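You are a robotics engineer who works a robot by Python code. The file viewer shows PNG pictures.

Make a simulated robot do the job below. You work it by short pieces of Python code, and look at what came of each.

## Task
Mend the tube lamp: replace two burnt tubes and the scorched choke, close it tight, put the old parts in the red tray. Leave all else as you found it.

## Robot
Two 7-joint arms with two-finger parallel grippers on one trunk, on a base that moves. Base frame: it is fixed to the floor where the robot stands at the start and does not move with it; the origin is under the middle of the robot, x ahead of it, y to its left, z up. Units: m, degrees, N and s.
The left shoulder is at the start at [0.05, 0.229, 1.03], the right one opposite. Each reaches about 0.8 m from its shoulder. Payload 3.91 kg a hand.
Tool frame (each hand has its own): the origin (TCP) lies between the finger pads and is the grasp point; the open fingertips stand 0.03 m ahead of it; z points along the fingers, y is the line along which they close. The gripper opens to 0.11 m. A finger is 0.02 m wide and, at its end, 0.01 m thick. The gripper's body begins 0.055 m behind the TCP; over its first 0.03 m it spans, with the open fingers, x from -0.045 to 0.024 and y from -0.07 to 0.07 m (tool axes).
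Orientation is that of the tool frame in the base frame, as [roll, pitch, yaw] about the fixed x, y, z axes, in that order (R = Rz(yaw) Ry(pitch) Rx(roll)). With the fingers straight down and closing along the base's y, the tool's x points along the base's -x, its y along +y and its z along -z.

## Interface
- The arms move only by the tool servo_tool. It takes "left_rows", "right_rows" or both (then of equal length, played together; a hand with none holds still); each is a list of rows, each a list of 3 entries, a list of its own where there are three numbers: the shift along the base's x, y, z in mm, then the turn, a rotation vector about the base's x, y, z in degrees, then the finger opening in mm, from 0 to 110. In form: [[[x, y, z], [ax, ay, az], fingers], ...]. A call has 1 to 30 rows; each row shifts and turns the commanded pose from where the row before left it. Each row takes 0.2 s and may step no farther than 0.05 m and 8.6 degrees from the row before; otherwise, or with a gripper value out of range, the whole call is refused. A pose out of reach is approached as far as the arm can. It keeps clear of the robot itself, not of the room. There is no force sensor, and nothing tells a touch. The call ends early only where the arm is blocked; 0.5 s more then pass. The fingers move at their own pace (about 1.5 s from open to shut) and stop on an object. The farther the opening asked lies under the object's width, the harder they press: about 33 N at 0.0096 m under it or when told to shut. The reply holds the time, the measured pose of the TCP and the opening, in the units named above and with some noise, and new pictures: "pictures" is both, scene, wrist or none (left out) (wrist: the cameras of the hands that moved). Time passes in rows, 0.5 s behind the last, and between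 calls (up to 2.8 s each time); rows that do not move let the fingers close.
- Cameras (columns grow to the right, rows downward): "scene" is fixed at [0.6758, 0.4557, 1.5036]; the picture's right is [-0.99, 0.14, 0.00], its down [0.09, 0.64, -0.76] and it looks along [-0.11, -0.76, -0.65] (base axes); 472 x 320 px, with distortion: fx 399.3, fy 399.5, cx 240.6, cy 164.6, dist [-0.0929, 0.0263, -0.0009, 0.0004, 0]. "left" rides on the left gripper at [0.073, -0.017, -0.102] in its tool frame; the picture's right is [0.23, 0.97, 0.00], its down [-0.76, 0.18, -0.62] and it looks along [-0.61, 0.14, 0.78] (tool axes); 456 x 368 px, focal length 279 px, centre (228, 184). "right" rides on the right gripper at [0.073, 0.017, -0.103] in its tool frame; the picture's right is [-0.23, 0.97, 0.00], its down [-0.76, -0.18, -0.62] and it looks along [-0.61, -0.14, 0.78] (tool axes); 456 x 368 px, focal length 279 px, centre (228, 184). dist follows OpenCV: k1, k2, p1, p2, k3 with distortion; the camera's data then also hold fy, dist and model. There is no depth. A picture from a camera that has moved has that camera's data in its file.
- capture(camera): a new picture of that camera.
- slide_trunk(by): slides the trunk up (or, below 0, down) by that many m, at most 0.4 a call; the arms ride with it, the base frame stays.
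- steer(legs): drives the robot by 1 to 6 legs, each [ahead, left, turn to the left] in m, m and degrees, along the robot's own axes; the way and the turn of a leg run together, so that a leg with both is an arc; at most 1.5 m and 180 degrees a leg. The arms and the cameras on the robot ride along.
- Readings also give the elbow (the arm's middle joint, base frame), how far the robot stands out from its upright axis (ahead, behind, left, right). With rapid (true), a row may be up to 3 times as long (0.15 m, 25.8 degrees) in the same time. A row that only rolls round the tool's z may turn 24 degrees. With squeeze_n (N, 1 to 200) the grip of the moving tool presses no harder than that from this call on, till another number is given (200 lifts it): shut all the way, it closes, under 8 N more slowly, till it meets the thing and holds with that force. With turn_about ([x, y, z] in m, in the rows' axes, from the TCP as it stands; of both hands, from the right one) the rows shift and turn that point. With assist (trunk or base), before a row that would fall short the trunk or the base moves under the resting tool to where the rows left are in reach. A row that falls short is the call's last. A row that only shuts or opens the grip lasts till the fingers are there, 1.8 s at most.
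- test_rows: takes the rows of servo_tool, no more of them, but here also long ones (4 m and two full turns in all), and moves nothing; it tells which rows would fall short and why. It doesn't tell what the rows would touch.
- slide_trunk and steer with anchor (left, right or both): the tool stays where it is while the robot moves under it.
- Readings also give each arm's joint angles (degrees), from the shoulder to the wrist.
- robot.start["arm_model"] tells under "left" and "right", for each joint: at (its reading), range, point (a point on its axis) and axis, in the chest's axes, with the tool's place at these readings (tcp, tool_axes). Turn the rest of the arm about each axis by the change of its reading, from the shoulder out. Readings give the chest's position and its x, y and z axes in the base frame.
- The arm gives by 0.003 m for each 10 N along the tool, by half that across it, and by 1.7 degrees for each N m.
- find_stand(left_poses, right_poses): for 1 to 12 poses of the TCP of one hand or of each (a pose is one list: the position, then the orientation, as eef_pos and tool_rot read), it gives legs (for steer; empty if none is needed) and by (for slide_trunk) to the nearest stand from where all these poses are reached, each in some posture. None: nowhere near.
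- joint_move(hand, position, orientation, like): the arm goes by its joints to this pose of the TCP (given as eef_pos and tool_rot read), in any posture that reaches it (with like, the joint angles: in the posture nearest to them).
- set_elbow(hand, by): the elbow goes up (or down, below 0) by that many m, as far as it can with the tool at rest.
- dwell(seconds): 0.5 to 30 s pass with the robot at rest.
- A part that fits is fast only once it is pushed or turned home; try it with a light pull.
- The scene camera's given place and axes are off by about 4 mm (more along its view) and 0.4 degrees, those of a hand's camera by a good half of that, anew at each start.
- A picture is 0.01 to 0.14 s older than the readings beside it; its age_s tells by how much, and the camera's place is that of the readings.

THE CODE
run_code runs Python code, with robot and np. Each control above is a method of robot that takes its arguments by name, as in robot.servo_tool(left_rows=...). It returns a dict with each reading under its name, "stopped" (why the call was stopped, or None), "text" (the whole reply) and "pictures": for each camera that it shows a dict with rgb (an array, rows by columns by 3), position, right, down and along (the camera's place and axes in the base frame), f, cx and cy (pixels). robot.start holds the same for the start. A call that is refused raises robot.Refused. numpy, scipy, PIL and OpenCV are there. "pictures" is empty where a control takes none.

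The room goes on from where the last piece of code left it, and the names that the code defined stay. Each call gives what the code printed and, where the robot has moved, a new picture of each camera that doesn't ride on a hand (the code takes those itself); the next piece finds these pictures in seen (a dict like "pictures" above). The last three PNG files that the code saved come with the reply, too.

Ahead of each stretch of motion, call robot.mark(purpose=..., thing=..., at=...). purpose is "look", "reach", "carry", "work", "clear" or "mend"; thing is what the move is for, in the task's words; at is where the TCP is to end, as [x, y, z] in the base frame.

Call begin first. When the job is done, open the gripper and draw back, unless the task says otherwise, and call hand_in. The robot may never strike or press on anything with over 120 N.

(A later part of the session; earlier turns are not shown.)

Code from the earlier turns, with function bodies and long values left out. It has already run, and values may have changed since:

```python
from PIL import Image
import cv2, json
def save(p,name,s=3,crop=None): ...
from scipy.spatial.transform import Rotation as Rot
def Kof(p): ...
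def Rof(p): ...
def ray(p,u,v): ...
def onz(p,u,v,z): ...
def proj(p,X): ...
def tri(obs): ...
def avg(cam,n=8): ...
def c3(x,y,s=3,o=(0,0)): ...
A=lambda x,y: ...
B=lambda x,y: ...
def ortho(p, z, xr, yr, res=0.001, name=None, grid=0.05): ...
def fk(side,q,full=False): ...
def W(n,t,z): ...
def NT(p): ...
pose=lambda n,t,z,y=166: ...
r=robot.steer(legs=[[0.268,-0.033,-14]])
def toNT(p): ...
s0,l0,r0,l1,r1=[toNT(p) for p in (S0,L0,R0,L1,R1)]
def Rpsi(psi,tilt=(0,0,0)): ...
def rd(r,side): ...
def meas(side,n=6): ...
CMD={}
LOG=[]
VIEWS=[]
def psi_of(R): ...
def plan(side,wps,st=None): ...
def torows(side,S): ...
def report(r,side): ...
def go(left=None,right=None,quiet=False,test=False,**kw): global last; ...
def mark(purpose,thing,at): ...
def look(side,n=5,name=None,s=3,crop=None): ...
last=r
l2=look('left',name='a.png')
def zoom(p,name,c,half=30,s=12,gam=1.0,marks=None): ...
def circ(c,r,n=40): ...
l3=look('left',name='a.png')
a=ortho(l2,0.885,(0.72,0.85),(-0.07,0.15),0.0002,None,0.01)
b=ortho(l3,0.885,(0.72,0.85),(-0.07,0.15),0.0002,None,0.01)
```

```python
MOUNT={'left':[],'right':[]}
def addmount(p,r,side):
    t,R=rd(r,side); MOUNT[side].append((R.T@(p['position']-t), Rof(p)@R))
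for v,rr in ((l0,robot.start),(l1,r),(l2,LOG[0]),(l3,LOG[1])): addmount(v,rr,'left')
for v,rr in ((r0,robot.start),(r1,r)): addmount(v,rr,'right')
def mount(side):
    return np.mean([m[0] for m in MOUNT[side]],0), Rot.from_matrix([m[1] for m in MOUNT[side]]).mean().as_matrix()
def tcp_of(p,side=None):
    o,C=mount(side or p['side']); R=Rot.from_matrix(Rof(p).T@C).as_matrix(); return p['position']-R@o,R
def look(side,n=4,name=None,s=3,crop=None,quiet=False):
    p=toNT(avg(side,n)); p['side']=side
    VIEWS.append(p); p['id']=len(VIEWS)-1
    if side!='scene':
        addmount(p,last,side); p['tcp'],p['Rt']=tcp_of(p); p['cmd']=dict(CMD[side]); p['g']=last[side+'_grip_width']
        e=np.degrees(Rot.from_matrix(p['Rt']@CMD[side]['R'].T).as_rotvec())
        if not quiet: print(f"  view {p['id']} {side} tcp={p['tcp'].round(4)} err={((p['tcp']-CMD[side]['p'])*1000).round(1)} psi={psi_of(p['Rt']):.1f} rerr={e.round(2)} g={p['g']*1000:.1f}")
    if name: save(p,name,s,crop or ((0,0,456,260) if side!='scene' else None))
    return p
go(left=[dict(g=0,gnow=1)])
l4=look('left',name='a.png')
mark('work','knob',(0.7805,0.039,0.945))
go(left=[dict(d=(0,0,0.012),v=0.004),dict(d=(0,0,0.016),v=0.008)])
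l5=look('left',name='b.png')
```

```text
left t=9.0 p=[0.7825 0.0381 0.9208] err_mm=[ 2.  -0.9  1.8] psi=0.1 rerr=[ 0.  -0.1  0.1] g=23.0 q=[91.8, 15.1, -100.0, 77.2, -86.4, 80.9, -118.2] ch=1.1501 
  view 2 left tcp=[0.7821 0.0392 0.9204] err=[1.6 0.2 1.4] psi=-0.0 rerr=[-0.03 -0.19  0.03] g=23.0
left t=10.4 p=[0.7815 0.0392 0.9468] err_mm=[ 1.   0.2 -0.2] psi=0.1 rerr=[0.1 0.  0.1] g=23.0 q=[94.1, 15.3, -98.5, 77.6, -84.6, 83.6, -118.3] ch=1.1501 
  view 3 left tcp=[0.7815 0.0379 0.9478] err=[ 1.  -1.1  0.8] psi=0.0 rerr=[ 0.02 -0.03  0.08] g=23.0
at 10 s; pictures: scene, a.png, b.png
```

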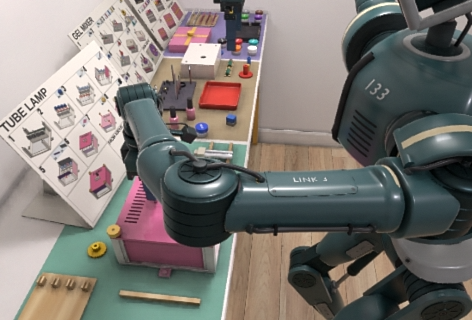

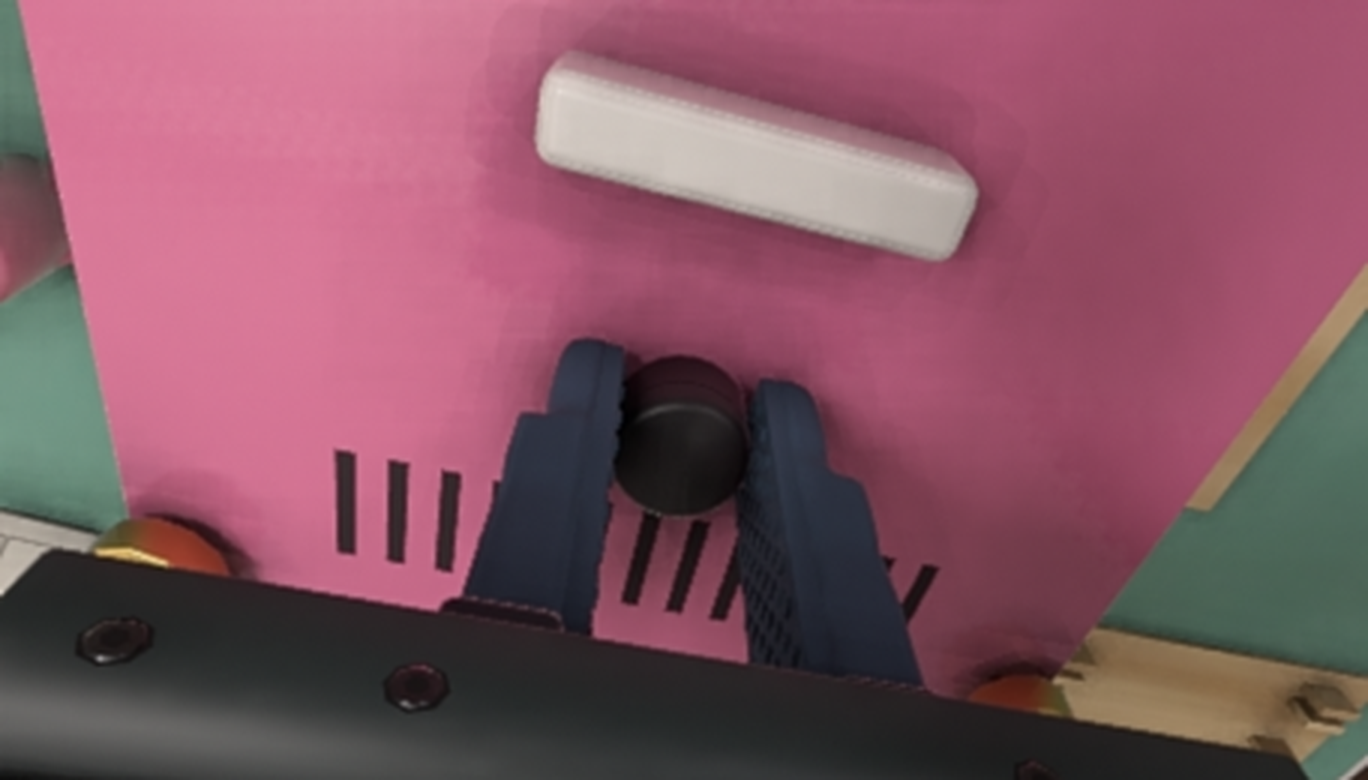

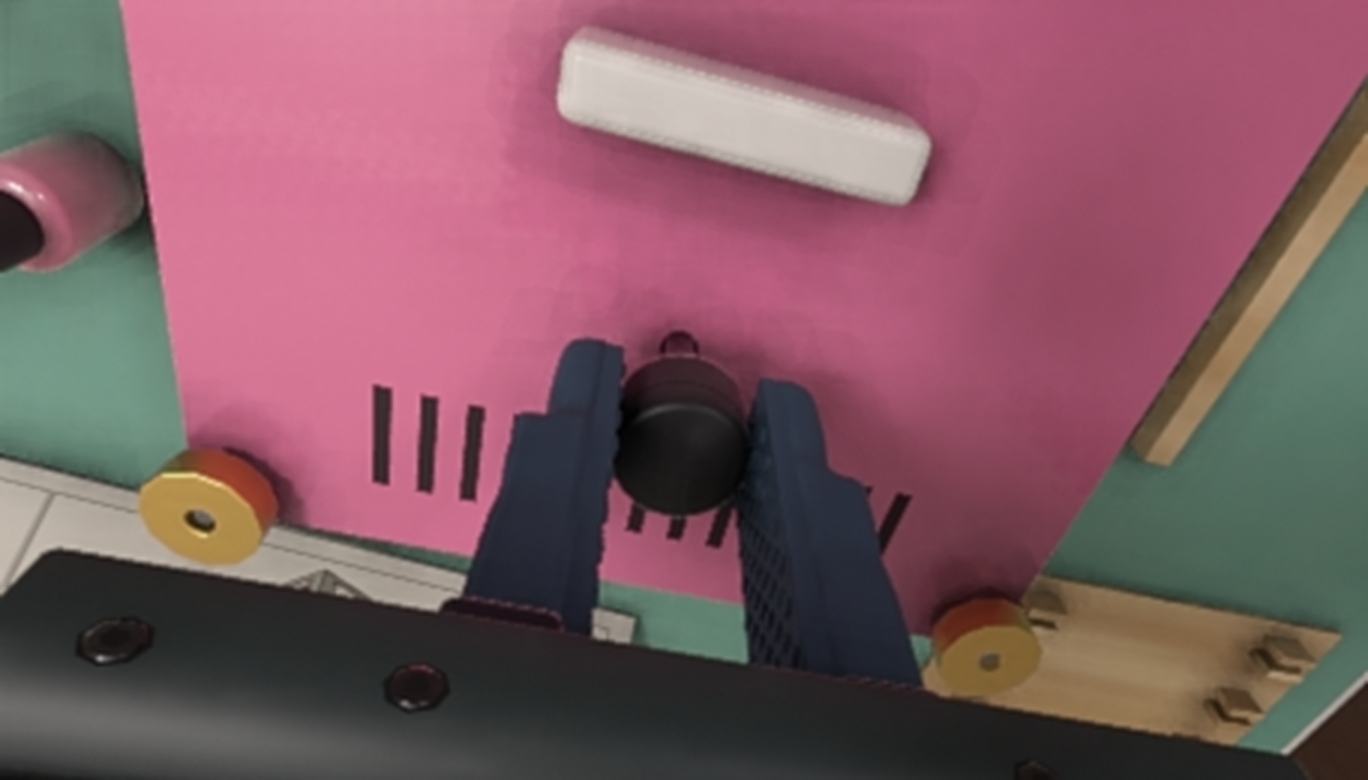

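```python
KNOB_HOME=l4['tcp'].copy(); KNOB_CMD=l4['cmd']['p'].copy()
mark('carry','knob',(0.861,0.335,0.833))
wp=[dict(p=(0.79,0.07,0.975),v=0.025,soft=1),dict(p=(0.85,0.25,0.975),v=0.04,soft=1),dict(p=(0.861,0.335,0.92),v=0.035,soft=1),dict(p=(0.861,0.335,0.86),v=0.02)]
go(left=wp,test=True)
go(left=wp)
l6=look('left',name='a.png')
```

```text
13 rows; every row is in reach
left t=13.6 p=[0.8618 0.3345 0.8596] err_mm=[ 0.8 -0.5 -0.4] psi=0.1 rerr=[0.1 0.  0.1] g=23.0 q=[84.0, 36.9, -99.7, 53.7, -86.0, 76.4, -163.2] ch=1.1479 
  view 4 left tcp=[0.8625 0.3345 0.8601] err=[ 1.5 -0.5  0.1] psi=0.0 rerr=[ 0.08 -0.07  0.09] g=23.0
at 14 s; pictures: scene, a.png
```

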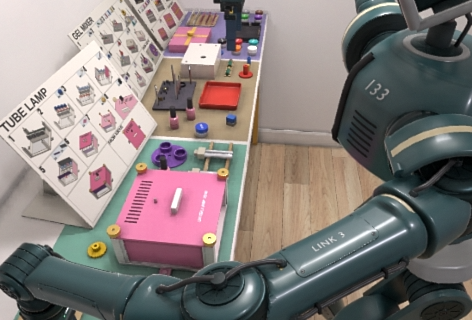

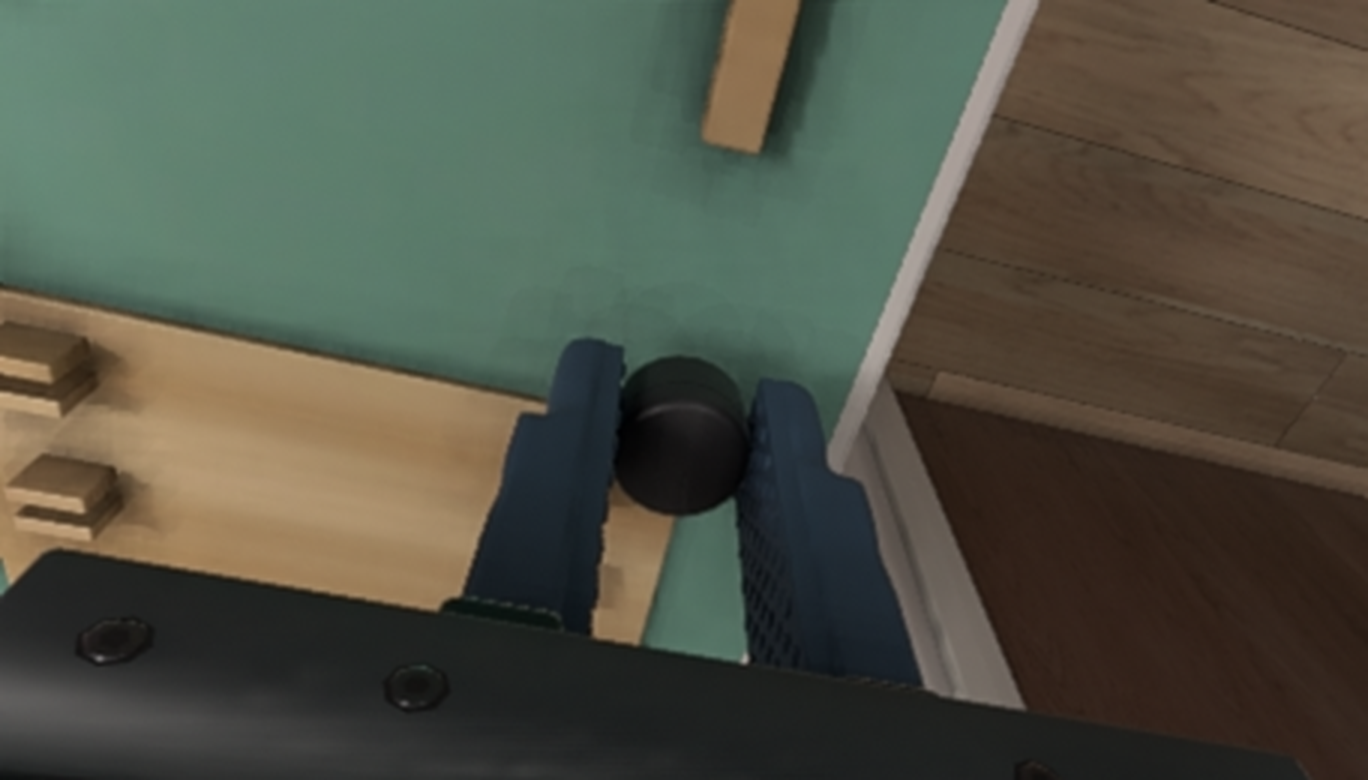

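```python
print('rail',tri([(l1,*c3(951,402)),(l6,*c3(730,147))]))
for z in (0.795,0.80,0.805):
    print(z,[onz(l6,*c3(*uv),z) for uv in [(1006,2),(850,388)]],[onz(l1,*c3(*uv),z) for uv in [(1050,307),(892,603)]],onz(l6,*c3(300,353),z))
# knob bottom / top rims in tool frame (near rim, radius 11.5 mm)
o,C=mount('left')
def toolcam(side):
    o,C=mount(side); return dict(position=o,right=C[0],down=C[1],along=C[2],f=279.2,cx=228.,cy=184.)
tl=toolcam('left')
for z in (0.012,0.016,0.020): print(z,onz(tl,*c3(681,459),z),onz(tl,*c3(681,403),z),onz(tl,*c3(679,516),z))
for z in (0.028,0.032,0.036): print(z,onz(tl,*c3(683,356),z))
zoom(l1,'a.png',c3(1000,350),40,12)
```

```text
rail (array([0.8226, 0.3329, 0.8068]), [1.4, 1.4])
0.795 [array([0.7917, 0.3741, 0.795 ]), array([0.8655, 0.3735, 0.795 ])] [array([0.7509, 0.3712, 0.795 ]), array([1.0149, 0.3688, 0.795 ])] [0.8844 0.2554 0.795 ]
0.8 [array([0.7916, 0.3725, 0.8   ]), array([0.8632, 0.3719, 0.8   ])] [array([0.7495, 0.3685, 0.8   ]), array([1.0109, 0.3661, 0.8   ])] [0.8816 0.2572 0.8   ]
0.805 [array([0.7915, 0.3708, 0.805 ]), array([0.8609, 0.3702, 0.805 ])] [array([0.748 , 0.3659, 0.805 ]), array([1.0069, 0.3635, 0.805 ])] [0.8787 0.2591 0.805 ]
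0.012 [ 0.0033 -0.0006  0.012 ] [ 0.0131 -0.0029  0.012 ] [-0.0078  0.0016  0.012 ]
0.016 [ 0.0008 -0.0001  0.016 ] [ 0.011  -0.0024  0.016 ] [-0.0107  0.0022  0.016 ]
0.02 [-0.0016  0.0005  0.02  ] [ 0.0089 -0.0019  0.02  ] [-0.0135  0.0028  0.02  ]
0.028 [ 0.0133 -0.0027  0.028 ]
0.032 [ 0.0115 -0.0022  0.032 ]
0.036 [ 0.0096 -0.0018  0.036 ]
at 14 s; pictures: a.png
```

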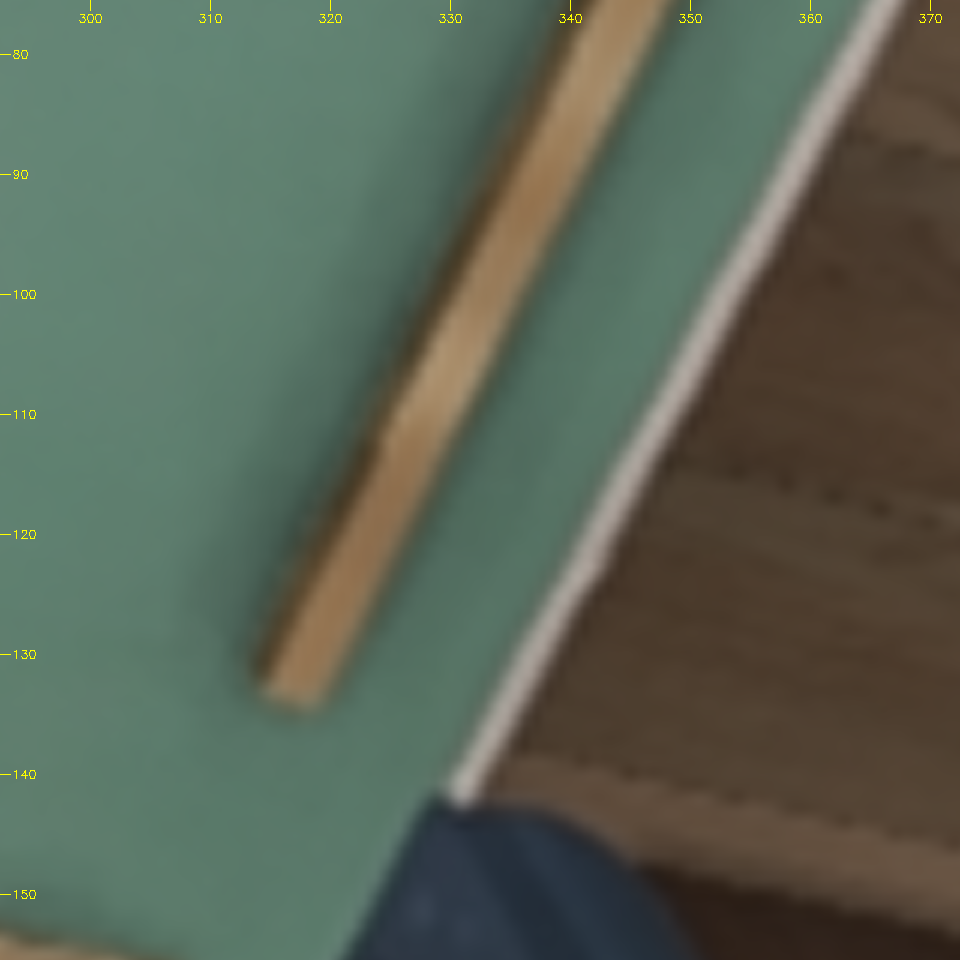

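```python
go(left=[dict(p=(0.860,0.335,0.836),v=0.012),dict(p=(0.860,0.335,0.8265),v=0.0035)])
l7=look('left',name='a.png')
print('rail',tri([(l7,*c3(742,164)),(l6,*c3(730,147))]))
```

```text
left t=14.9 p=[0.8618 0.3352 0.8294] err_mm=[1.8 0.2 2.9] psi=0.2 rerr=[0.  0.  0.2] g=23.0 q=[80.7, 35.4, -99.7, 50.6, -86.3, 73.5, -164.6] ch=1.1499 
  view 5 left tcp=[0.8625 0.3351 0.8305] err=[2.5 0.1 4. ] psi=0.1 rerr=[-0.    0.    0.16] g=23.0
rail (array([0.8478, 0.3479, 0.6749]), [1.7, 1.7])
at 15 s; pictures: scene, a.png
```

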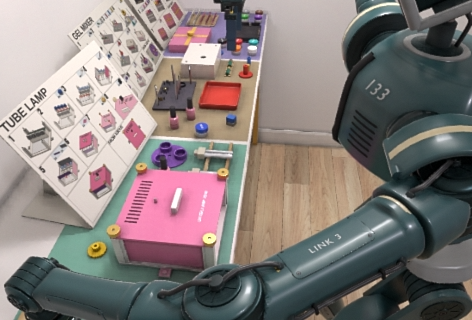

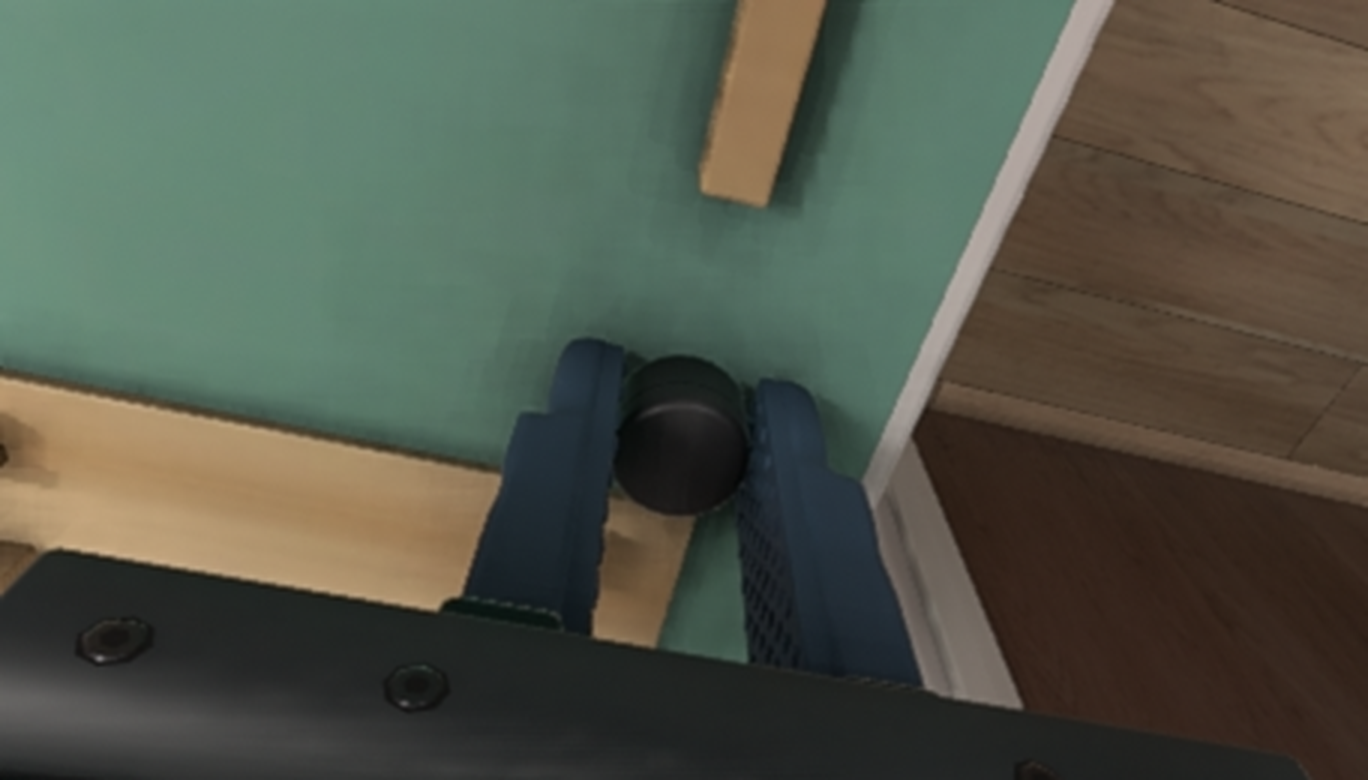

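```python
KNOB_PARK=l7['tcp'].copy(); KNOB_PARK_CMD=l7['cmd']['p'].copy()
def edgefit(p,c,r,z,span=4,ang=(0,360),n=60,chan=None,it=3,fixr=False):
    """fit a horizontal circle at height z to the strongest radial edge"""
    from scipy.ndimage import map_coordinates as mc
    from scipy.optimize import least_squares
    img=np.asarray(p['rgb'],float); c=np.array(c[:2],float)
    for k in range(it):
        pts=[]
        px=np.linalg.norm(np.r_[c,z]-p['position'])/p['f']
        rr=r+np.linspace(-span,span,33)*px/(1+k*0.5)
        for a in np.radians(np.linspace(*ang,n,endpoint=False)):
            X=np.stack([c[0]+rr*np.cos(a),c[1]+rr*np.sin(a),0*rr+z],1); uv=proj(p,X)
            if uv.min()<1 or uv[:,0].max()>454 or uv[:,1].max()>366: continue
            v=np.stack([mc(img[...,j],[uv[:,1],uv[:,0]],order=3,prefilter=False) for j in range(3)],1)
            g=np.linalg.norm(np.gradient(v,axis=0),axis=1); i=np.argmax(g[1:-1])+1
            pts.append(X[i,:2])
        pts=np.array(pts)
        s=least_squares(lambda x:np.linalg.norm(pts-x[:2],axis=1)-(r if fixr else x[2]),[*c,r],loss='cauchy',f_scale=px*0.4)
        c=s.x[:2]; r=r if fixr else s.x[2]
    return np.r_[c,z],r
for nm,obs in dict(BR=[(l2,(265,444)),(l5,(204,518)),(r1,(1259,445))],BL=[(l5,(989,659)),(l1,(653,437))],FL=[(l1,(745,68))]).items():
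    ob=[]
    for v,uv in obs:
        c,rr=edgefit(v,onz(v,*c3(*uv),0.901),0.0127,0.901,span=3); print(nm,c,round(rr,4)); ob.append((v,*proj(v,c)[0]))
    if len(ob)>1: print(tri(ob))
Image.fromarray(np.hstack([zoom(l5,None,c3(208,508),30,11),zoom(l5,None,c3(987,647),30,11)])).save('a.png')
```

```text
BR [ 0.8379 -0.0563  0.901 ] 0.0127
BR [ 0.839  -0.0578  0.901 ] 0.0128
BR [ 0.8412 -0.0574  0.901 ] 0.0129
(array([ 0.8399, -0.0576,  0.9004]), [1.4, 0.6, 1.5])
BL [0.8407 0.1321 0.901 ] 0.0128
BL [0.8418 0.1316 0.901 ] 0.013
(array([0.8409, 0.1318, 0.9015]), [0.5, 0.5])
FL [0.6521 0.1333 0.901 ] 0.0127
at 15 s; pictures: a.png
```

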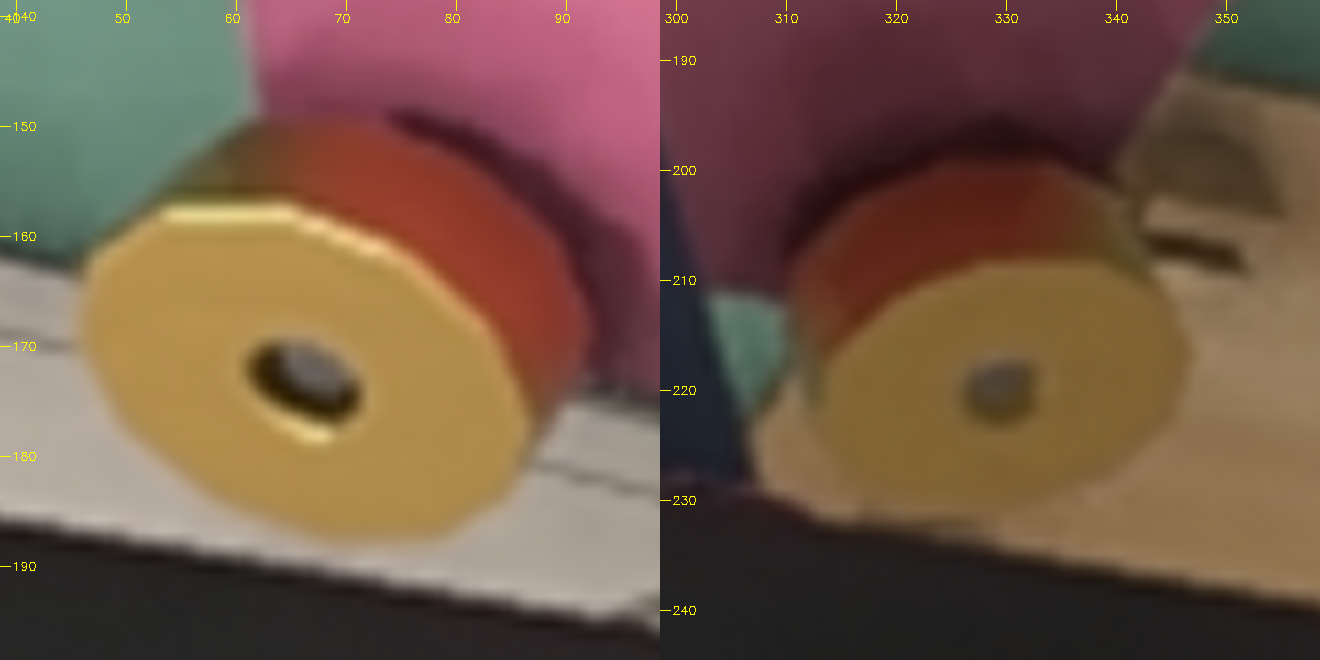

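```python
mark('clear','knob',(0.86,0.335,0.87))
go(left=[dict(d=(0,0,0.003),g=38,gnow=1),dict(n=1)],quiet=True)
mark('reach','rear left nut',(0.840,0.132,0.9205))
wp=[dict(p=(0.859,0.333,0.875),v=0.022,soft=1),dict(p=(0.848,0.24,0.955),g=42,v=0.035,soft=1),dict(p=(0.839,0.132,0.955),v=0.03)]
go(left=wp)
l8=look('left',name='a.png')
```

```text
left t=18.2 p=[0.8413 0.1322 0.9547] err_mm=[ 2.3  0.2 -0.3] psi=0.1 rerr=[0.1 0.  0.1] g=41.9 q=[94.8, 22.0, -98.7, 67.0, -83.4, 85.3, -135.6] ch=1.1442 
  view 6 left tcp=[0.8411 0.1322 0.9544] err=[ 2.1  0.2 -0.6] psi=0.2 rerr=[ 0.1  -0.11  0.21] g=41.9
at 18 s; pictures: scene, a.png
```

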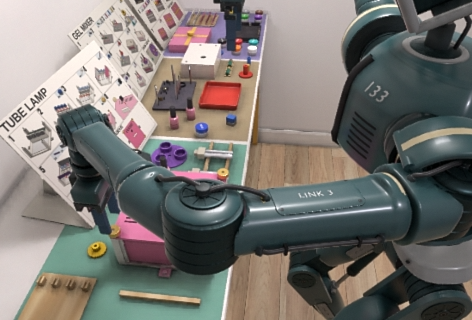

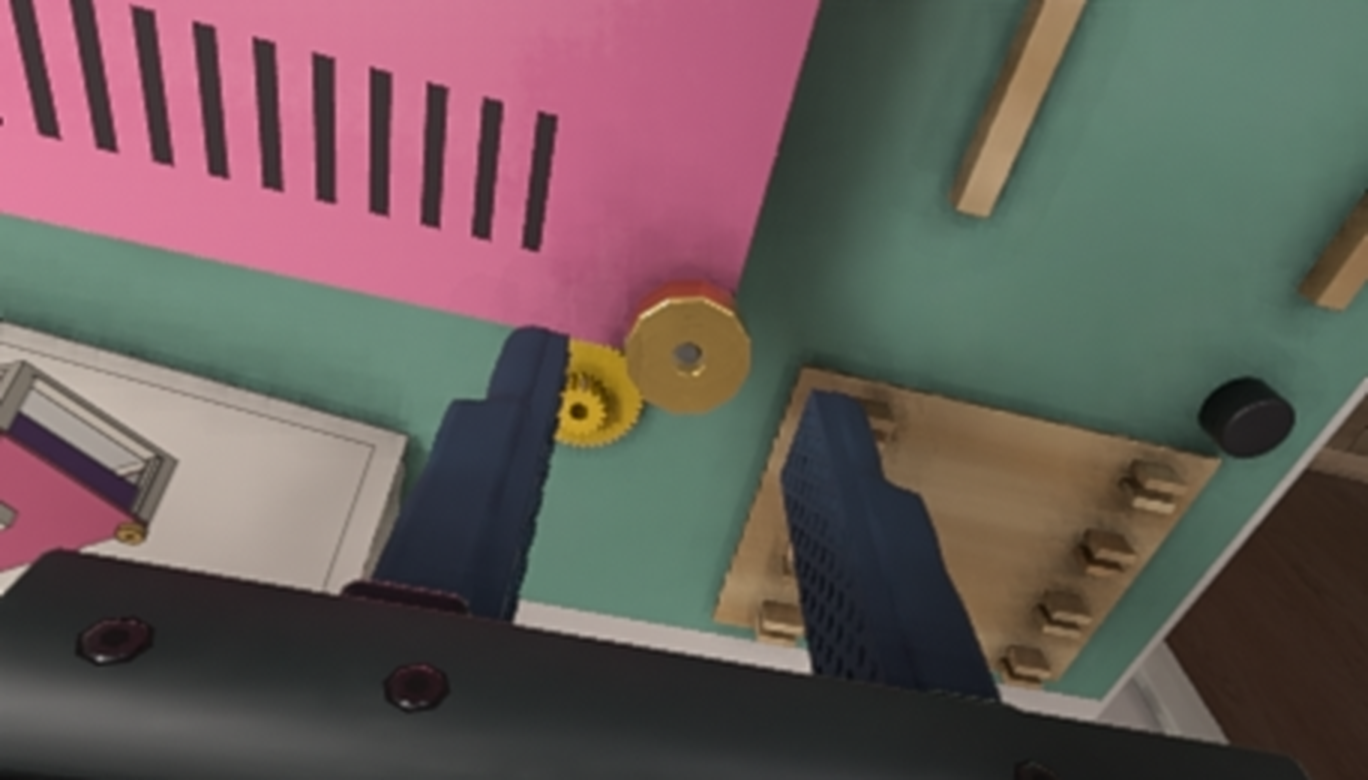

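```python
from scipy.ndimage import map_coordinates as mc, spline_filter
from scipy.optimize import least_squares, minimize
def polyfit(p,c,z,ap=0.0126,N=12,angs=None,show=None):
    """12-gon at height z: centre, apothem, angle of a flat's normal"""
    img=np.asarray(p['rgb'],float); c=np.array(c[:2],float); phi=0
    px=np.linalg.norm(np.r_[c,z]-p['position'])/p['f']
    for k in range(3):
        rr=ap+np.linspace(-3,3,41)*px/(1+k*0.4); pts=[]
        for a in np.radians(angs if angs is not None else np.arange(0,360,3.)):
            X=np.stack([c[0]+rr*np.cos(a),c[1]+rr*np.sin(a),0*rr+z],1); uv=proj(p,X)
            v=np.stack([mc(img[...,j],[uv[:,1],uv[:,0]],order=3,prefilter=False,mode='nearest') for j in range(3)],1)
            g=np.linalg.norm(np.gradient(v,axis=0),axis=1); pts.append(X[np.argmax(g[1:-1])+1,:2])
        pts=np.array(pts)
        def res(x):
            d=pts-x[:2]; a=np.arctan2(d[:,1],d[:,0])-x[3]; w=2*np.pi/N
            return np.linalg.norm(d,axis=1)*np.cos((a+w/2)%w-w/2)-x[2]
        s=min((least_squares(res,[*c,ap,np.radians(f)],loss='cauchy',f_scale=px*0.25,x_scale=[1e-3,1e-3,1e-3,0.1]) for f in (0,7,15,22)),key=lambda s:s.cost)
        c=s.x[:2];ap=s.x[2];phi=(np.degrees(s.x[3])+15)%30-15
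    if show: zoom(p,show,proj(p,np.r_[c,z])[0],32,11,marks=proj(p,np.c_[pts,np.full(len(pts),z)]))
    return np.r_[c,z],ap,phi
for z in (0.899,0.901,0.903): print(polyfit(l8,onz(l8,*c3(688,355),z),z,show='a.png'))
c8=polyfit(l8,onz(l8,*c3(688,355),0.901),0.901)[0]
print(tri([(l8,*proj(l8,c8)[0]),(l5,*proj(l5,[0.8407,0.1321,0.901])[0])]))
print(mount('left')[0], len(MOUNT['left']))
```

```text
(array([0.8408, 0.1334, 0.899 ]), np.float64(0.012721823020921617), np.float64(14.431880537218063))
(array([0.8399, 0.1332, 0.901 ]), np.float64(0.012560637339915443), np.float64(14.4391951517418))
(array([0.8389, 0.133 , 0.903 ]), np.float64(0.012400569427832239), np.float64(14.443004001824228))
(array([0.8408, 0.133 , 0.9001]), [0.6, 0.6])
[ 0.0736 -0.0163 -0.1027] 9
at 18 s; pictures: a.png
```

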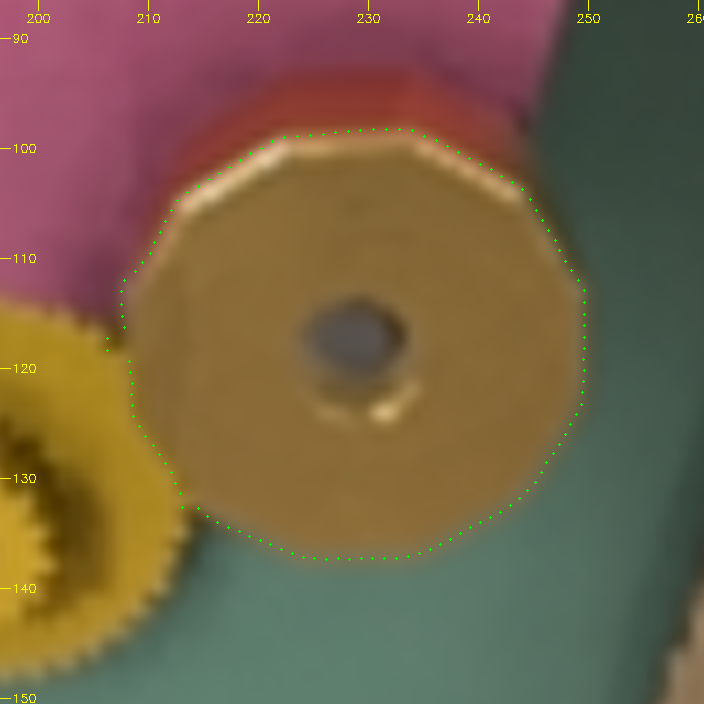

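```python
BIAS={'left':np.array([0.0018,0.0,0.0]),'right':np.zeros(3)}
CMD['left']['p']+=BIAS['left']   # from now on CMD is the expected true place
NUT={'BL':np.array([0.8399,0.1332])}
zN=0.9205
go(left=[dict(p=(*NUT['BL'],0.935),turn=-15.6,g=38,v=0.012),dict(p=(*NUT['BL'],zN),v=0.008)],quiet=True)
l9=look('left',name='a.png')
print(polyfit(l9,NUT['BL'],0.901))
go(left=[dict(g=0,gnow=1)],quiet=True)
l10=look('left')
mark('work','rear left nut',(*NUT['BL'],zN))
go(left=[dict(turn=12,av=6),dict(turn=138,av=23.5)])
l11=look('left',name='b.png')
```

```text
view 7 left tcp=[0.8398 0.133  0.9199] err=[-0.1 -0.2 -0.6] psi=-15.7 rerr=[ 0.05 -0.05 -0.05] g=38.1
(array([0.8389, 0.1337, 0.901 ]), np.float64(0.01239900038390003), np.float64(-14.56460508908853))
  view 8 left tcp=[0.8402 0.1337 0.9199] err=[ 0.3  0.5 -0.6] psi=-15.7 rerr=[ 0.11 -0.11 -0.06] g=23.6
left t=22.1 p=[0.8402 0.1329 0.9202] err_mm=[ 0.3 -0.3 -0.3] psi=134.6 rerr=[-0.1 -0.1  0.2] g=23.5 q=[92.7, 21.8, -101.9, 66.7, -83.4, 80.8, -1.3] ch=1.1446 
  view 9 left tcp=[0.8409 0.1339 0.9211] err=[1.  0.7 0.6] psi=134.5 rerr=[-0.14 -0.16  0.2 ] g=23.5
at 22 s; pictures: scene, a.png, b.png
```

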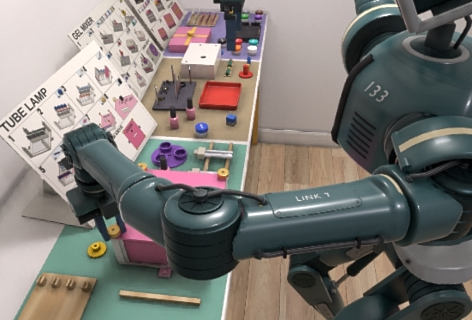

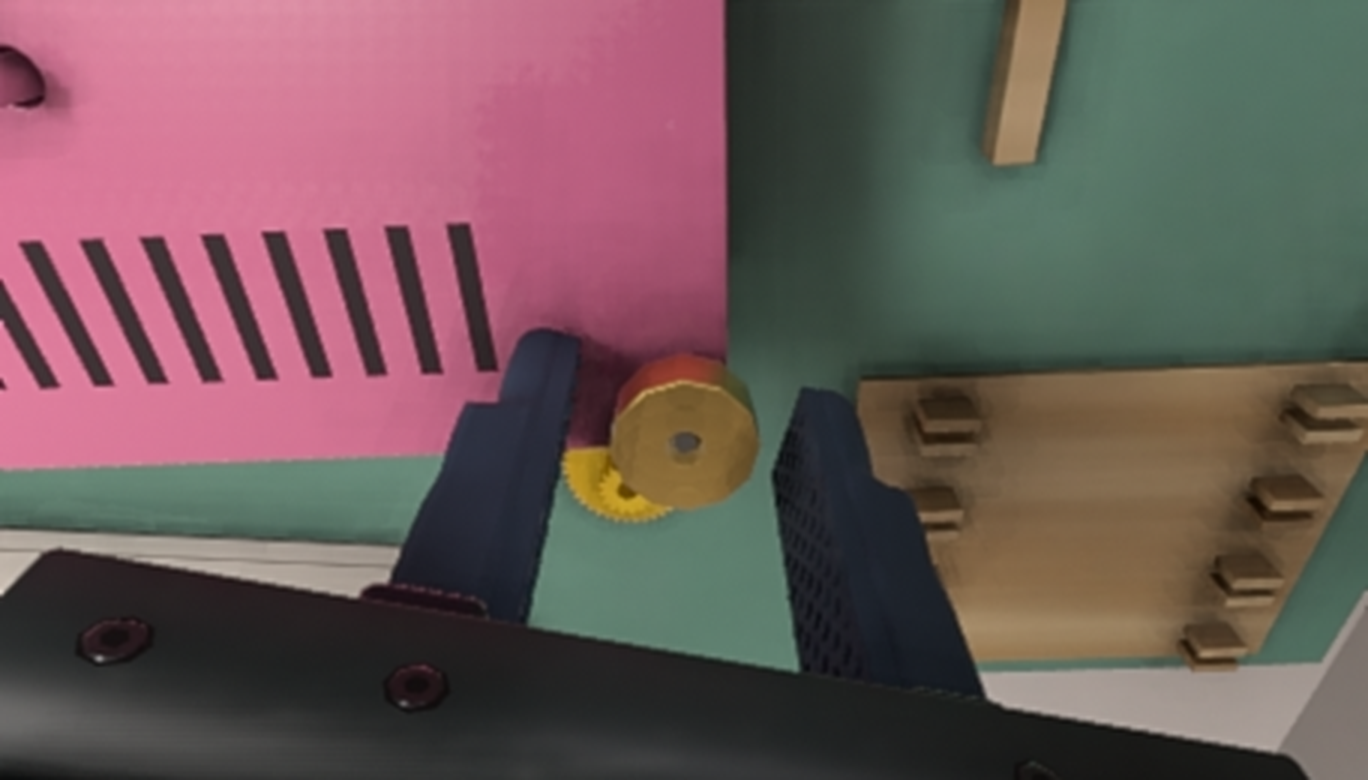

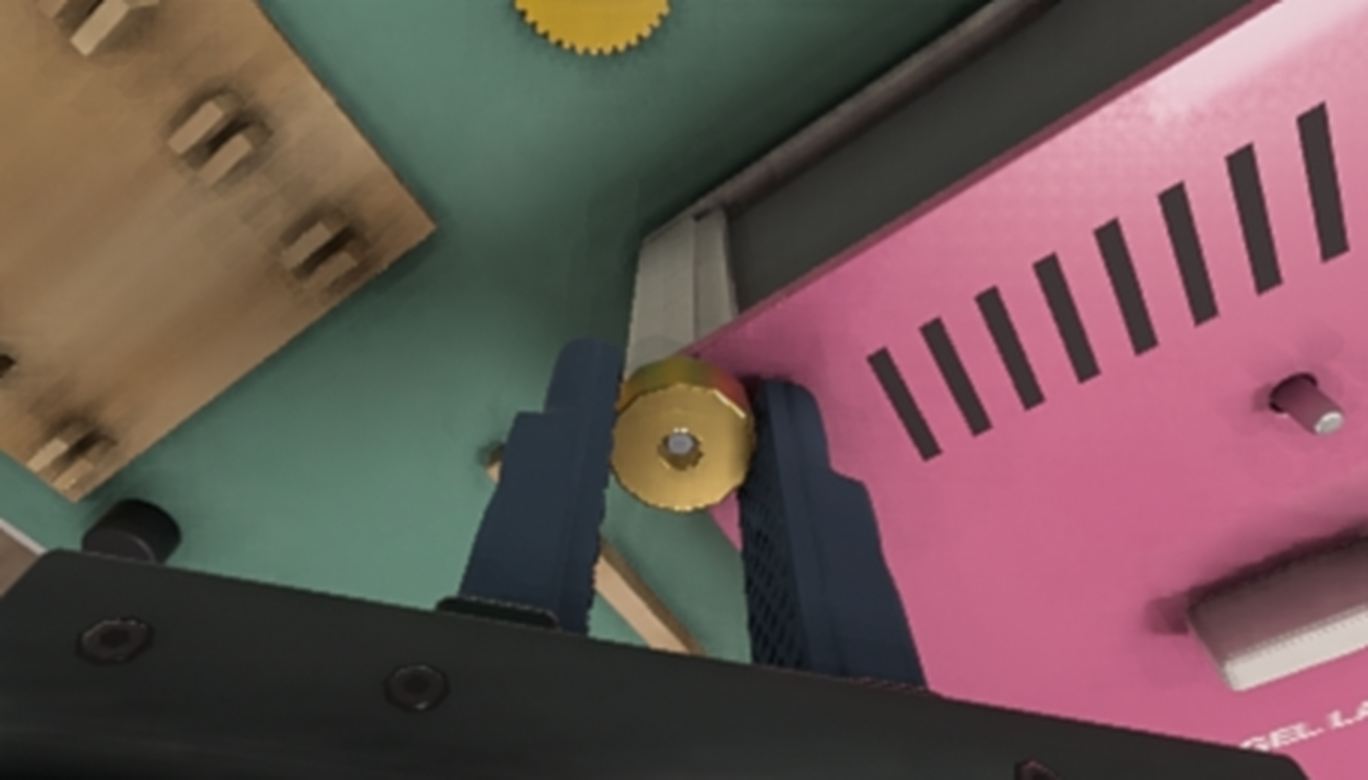

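```python
go(left=[dict(turn=150,av=23.5)])
l12=look('left',name='a.png')
tl=toolcam('left')
ims=[]
for v in (l9,l10,l11,l12):
    t=dict(tl);t['rgb']=v['rgb']
    print(polyfit(t,(0.001,0),0.019,angs=np.r_[-60:60:3,120:240:3]))
    ims.append(zoom(v,None,(228,146),30,11))
Image.fromarray(np.vstack([np.hstack(ims[:2]),np.hstack(ims[2:])])).save('b.png')
```

```text
left t=24.1 p=[0.8398 0.1331 0.9205] err_mm=[-0.1 -0.1  0. ] psi=-75.2 rerr=[0.1 0.  0.4] g=23.4 q=[95.9, 20.8, -108.2, 66.5, -78.3, 77.7, 148.3] ch=1.1467 
  view 10 left tcp=[0.84   0.1335 0.921 ] err=[0.1 0.3 0.5] psi=-75.2 rerr=[0.1  0.08 0.47] g=23.4
(array([0.001 , 0.0003, 0.019 ]), np.float64(0.012415570213679736), np.float64(-0.8650286693341869))
(array([ 0.0004, -0.0003,  0.019 ]), np.float64(0.01251907627244586), np.float64(-0.7563107528198998))
(array([0.0005, 0.0002, 0.019 ]), np.float64(0.01215851843890272), np.float64(0.8241935160815448))
(array([ 0.0011, -0.0003,  0.019 ]), np.float64(0.012490213967105313), np.float64(-4.7751940404966575))
at 24 s; pictures: scene, a.png, b.png
```

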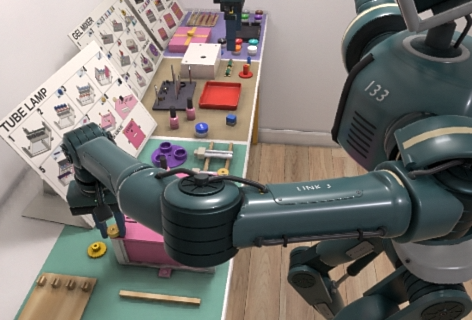

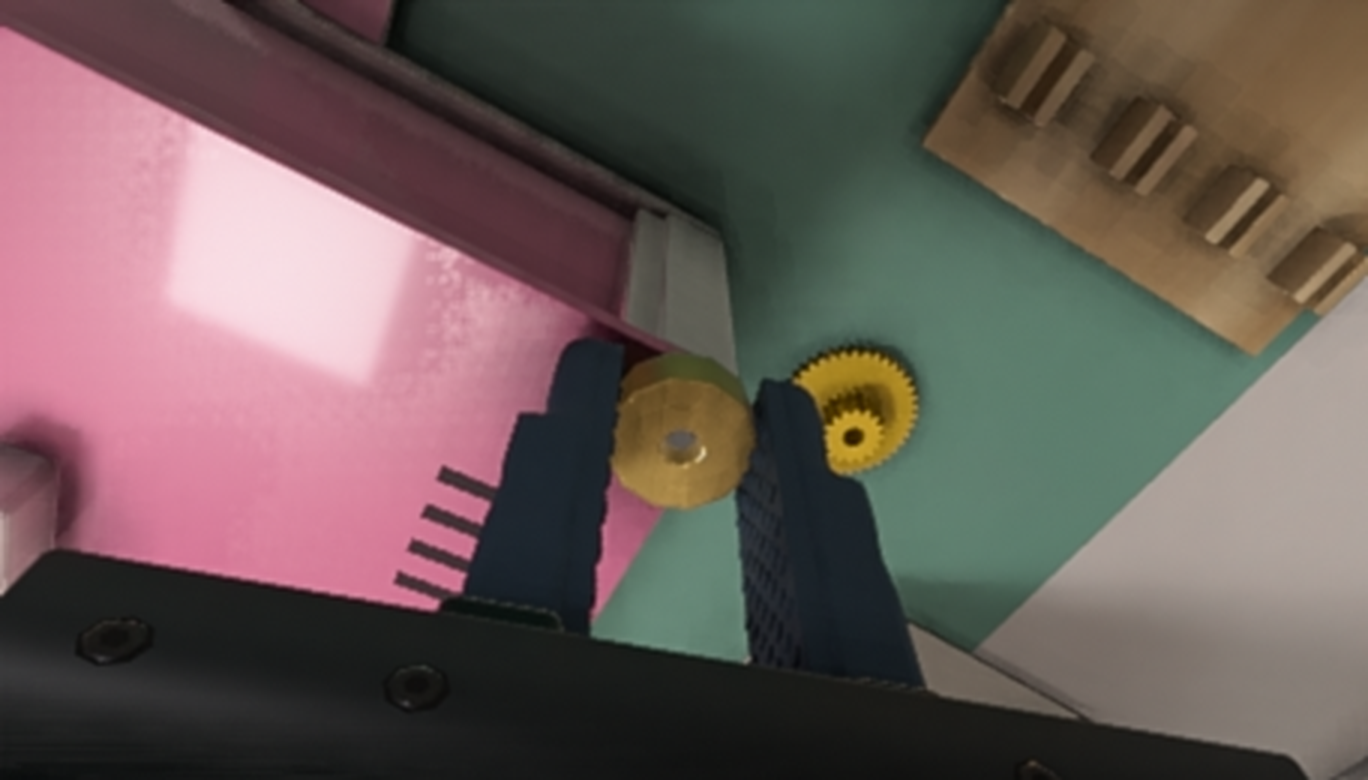

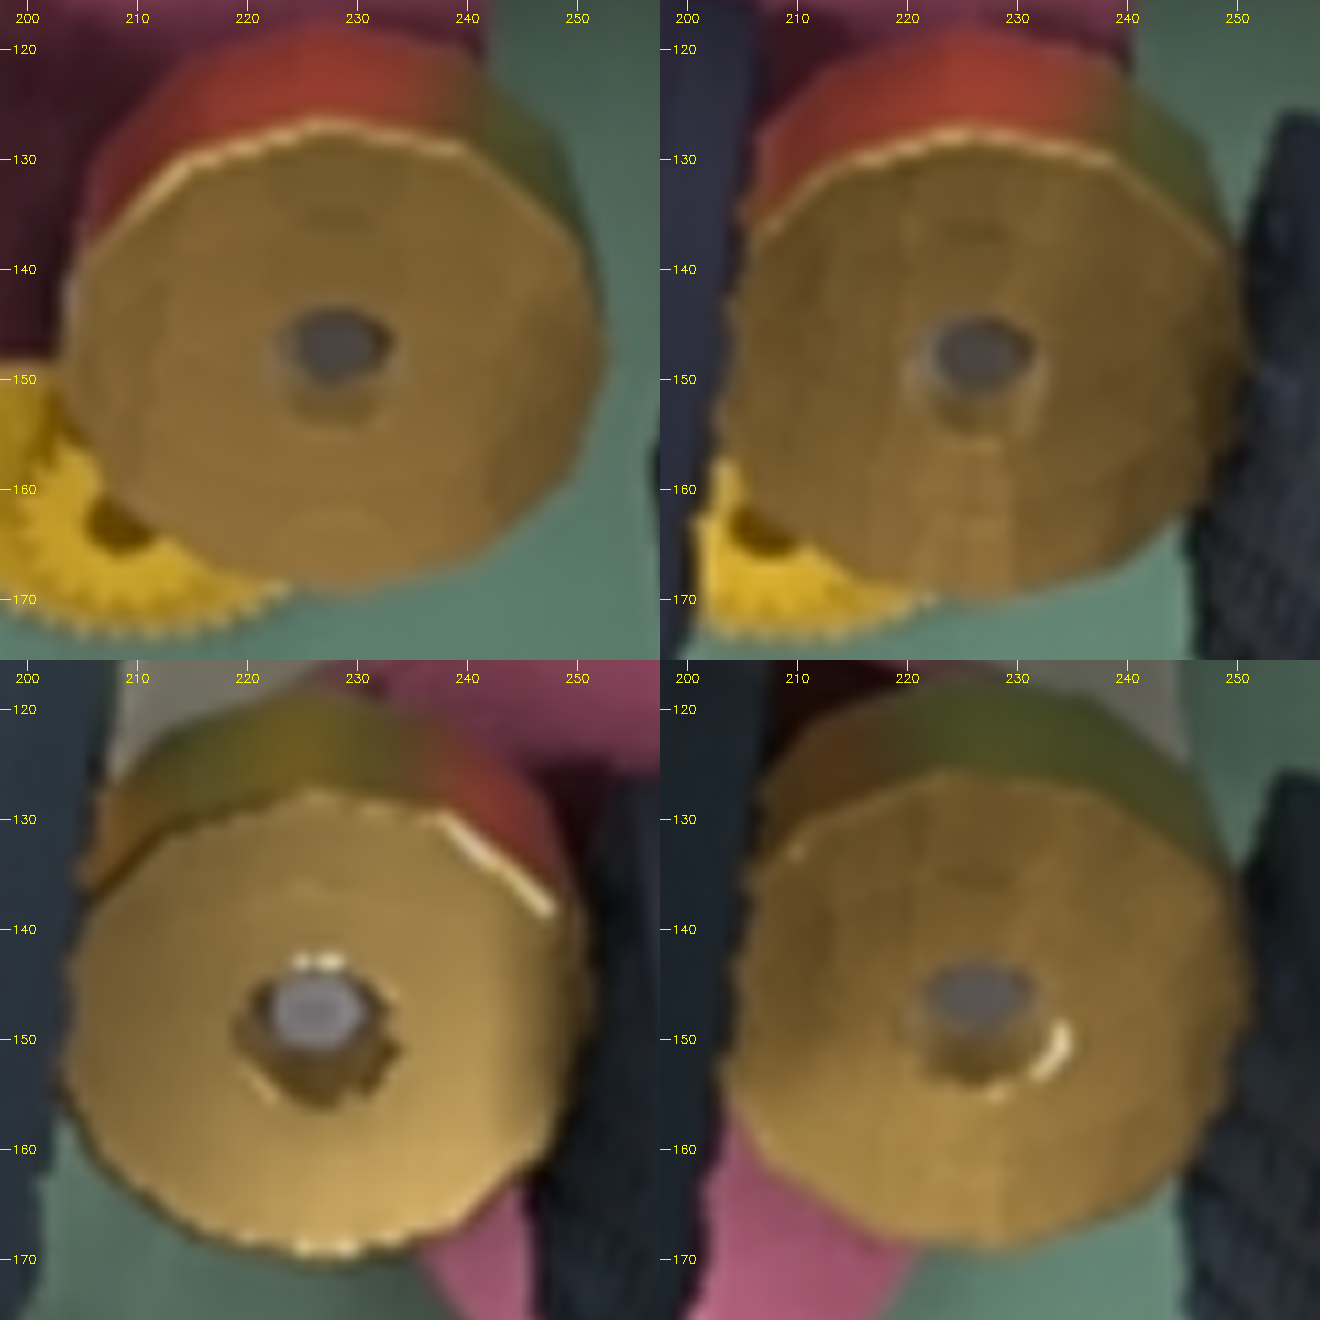

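```python
go(left=[dict(d=(0,0,0.004),v=0.002)])
l13=look('left',name='a.png')
Image.fromarray(np.hstack([zoom(v,None,(228,146),30,11) for v in (l12,l13)])).save('b.png')
```

```text
left t=24.6 p=[0.8398 0.1331 0.9205] err_mm=[-0.1 -0.1 -4. ] psi=-75.2 rerr=[0.1 0.  0.4] g=23.4 q=[96.0, 20.9, -108.2, 66.7, -78.3, 77.7, 148.5] ch=1.1474 
  view 11 left tcp=[0.8401 0.1334 0.9209] err=[ 0.2  0.2 -3.6] psi=-75.2 rerr=[0.09 0.07 0.48] g=23.4
at 25 s; pictures: scene, a.png, b.png
```

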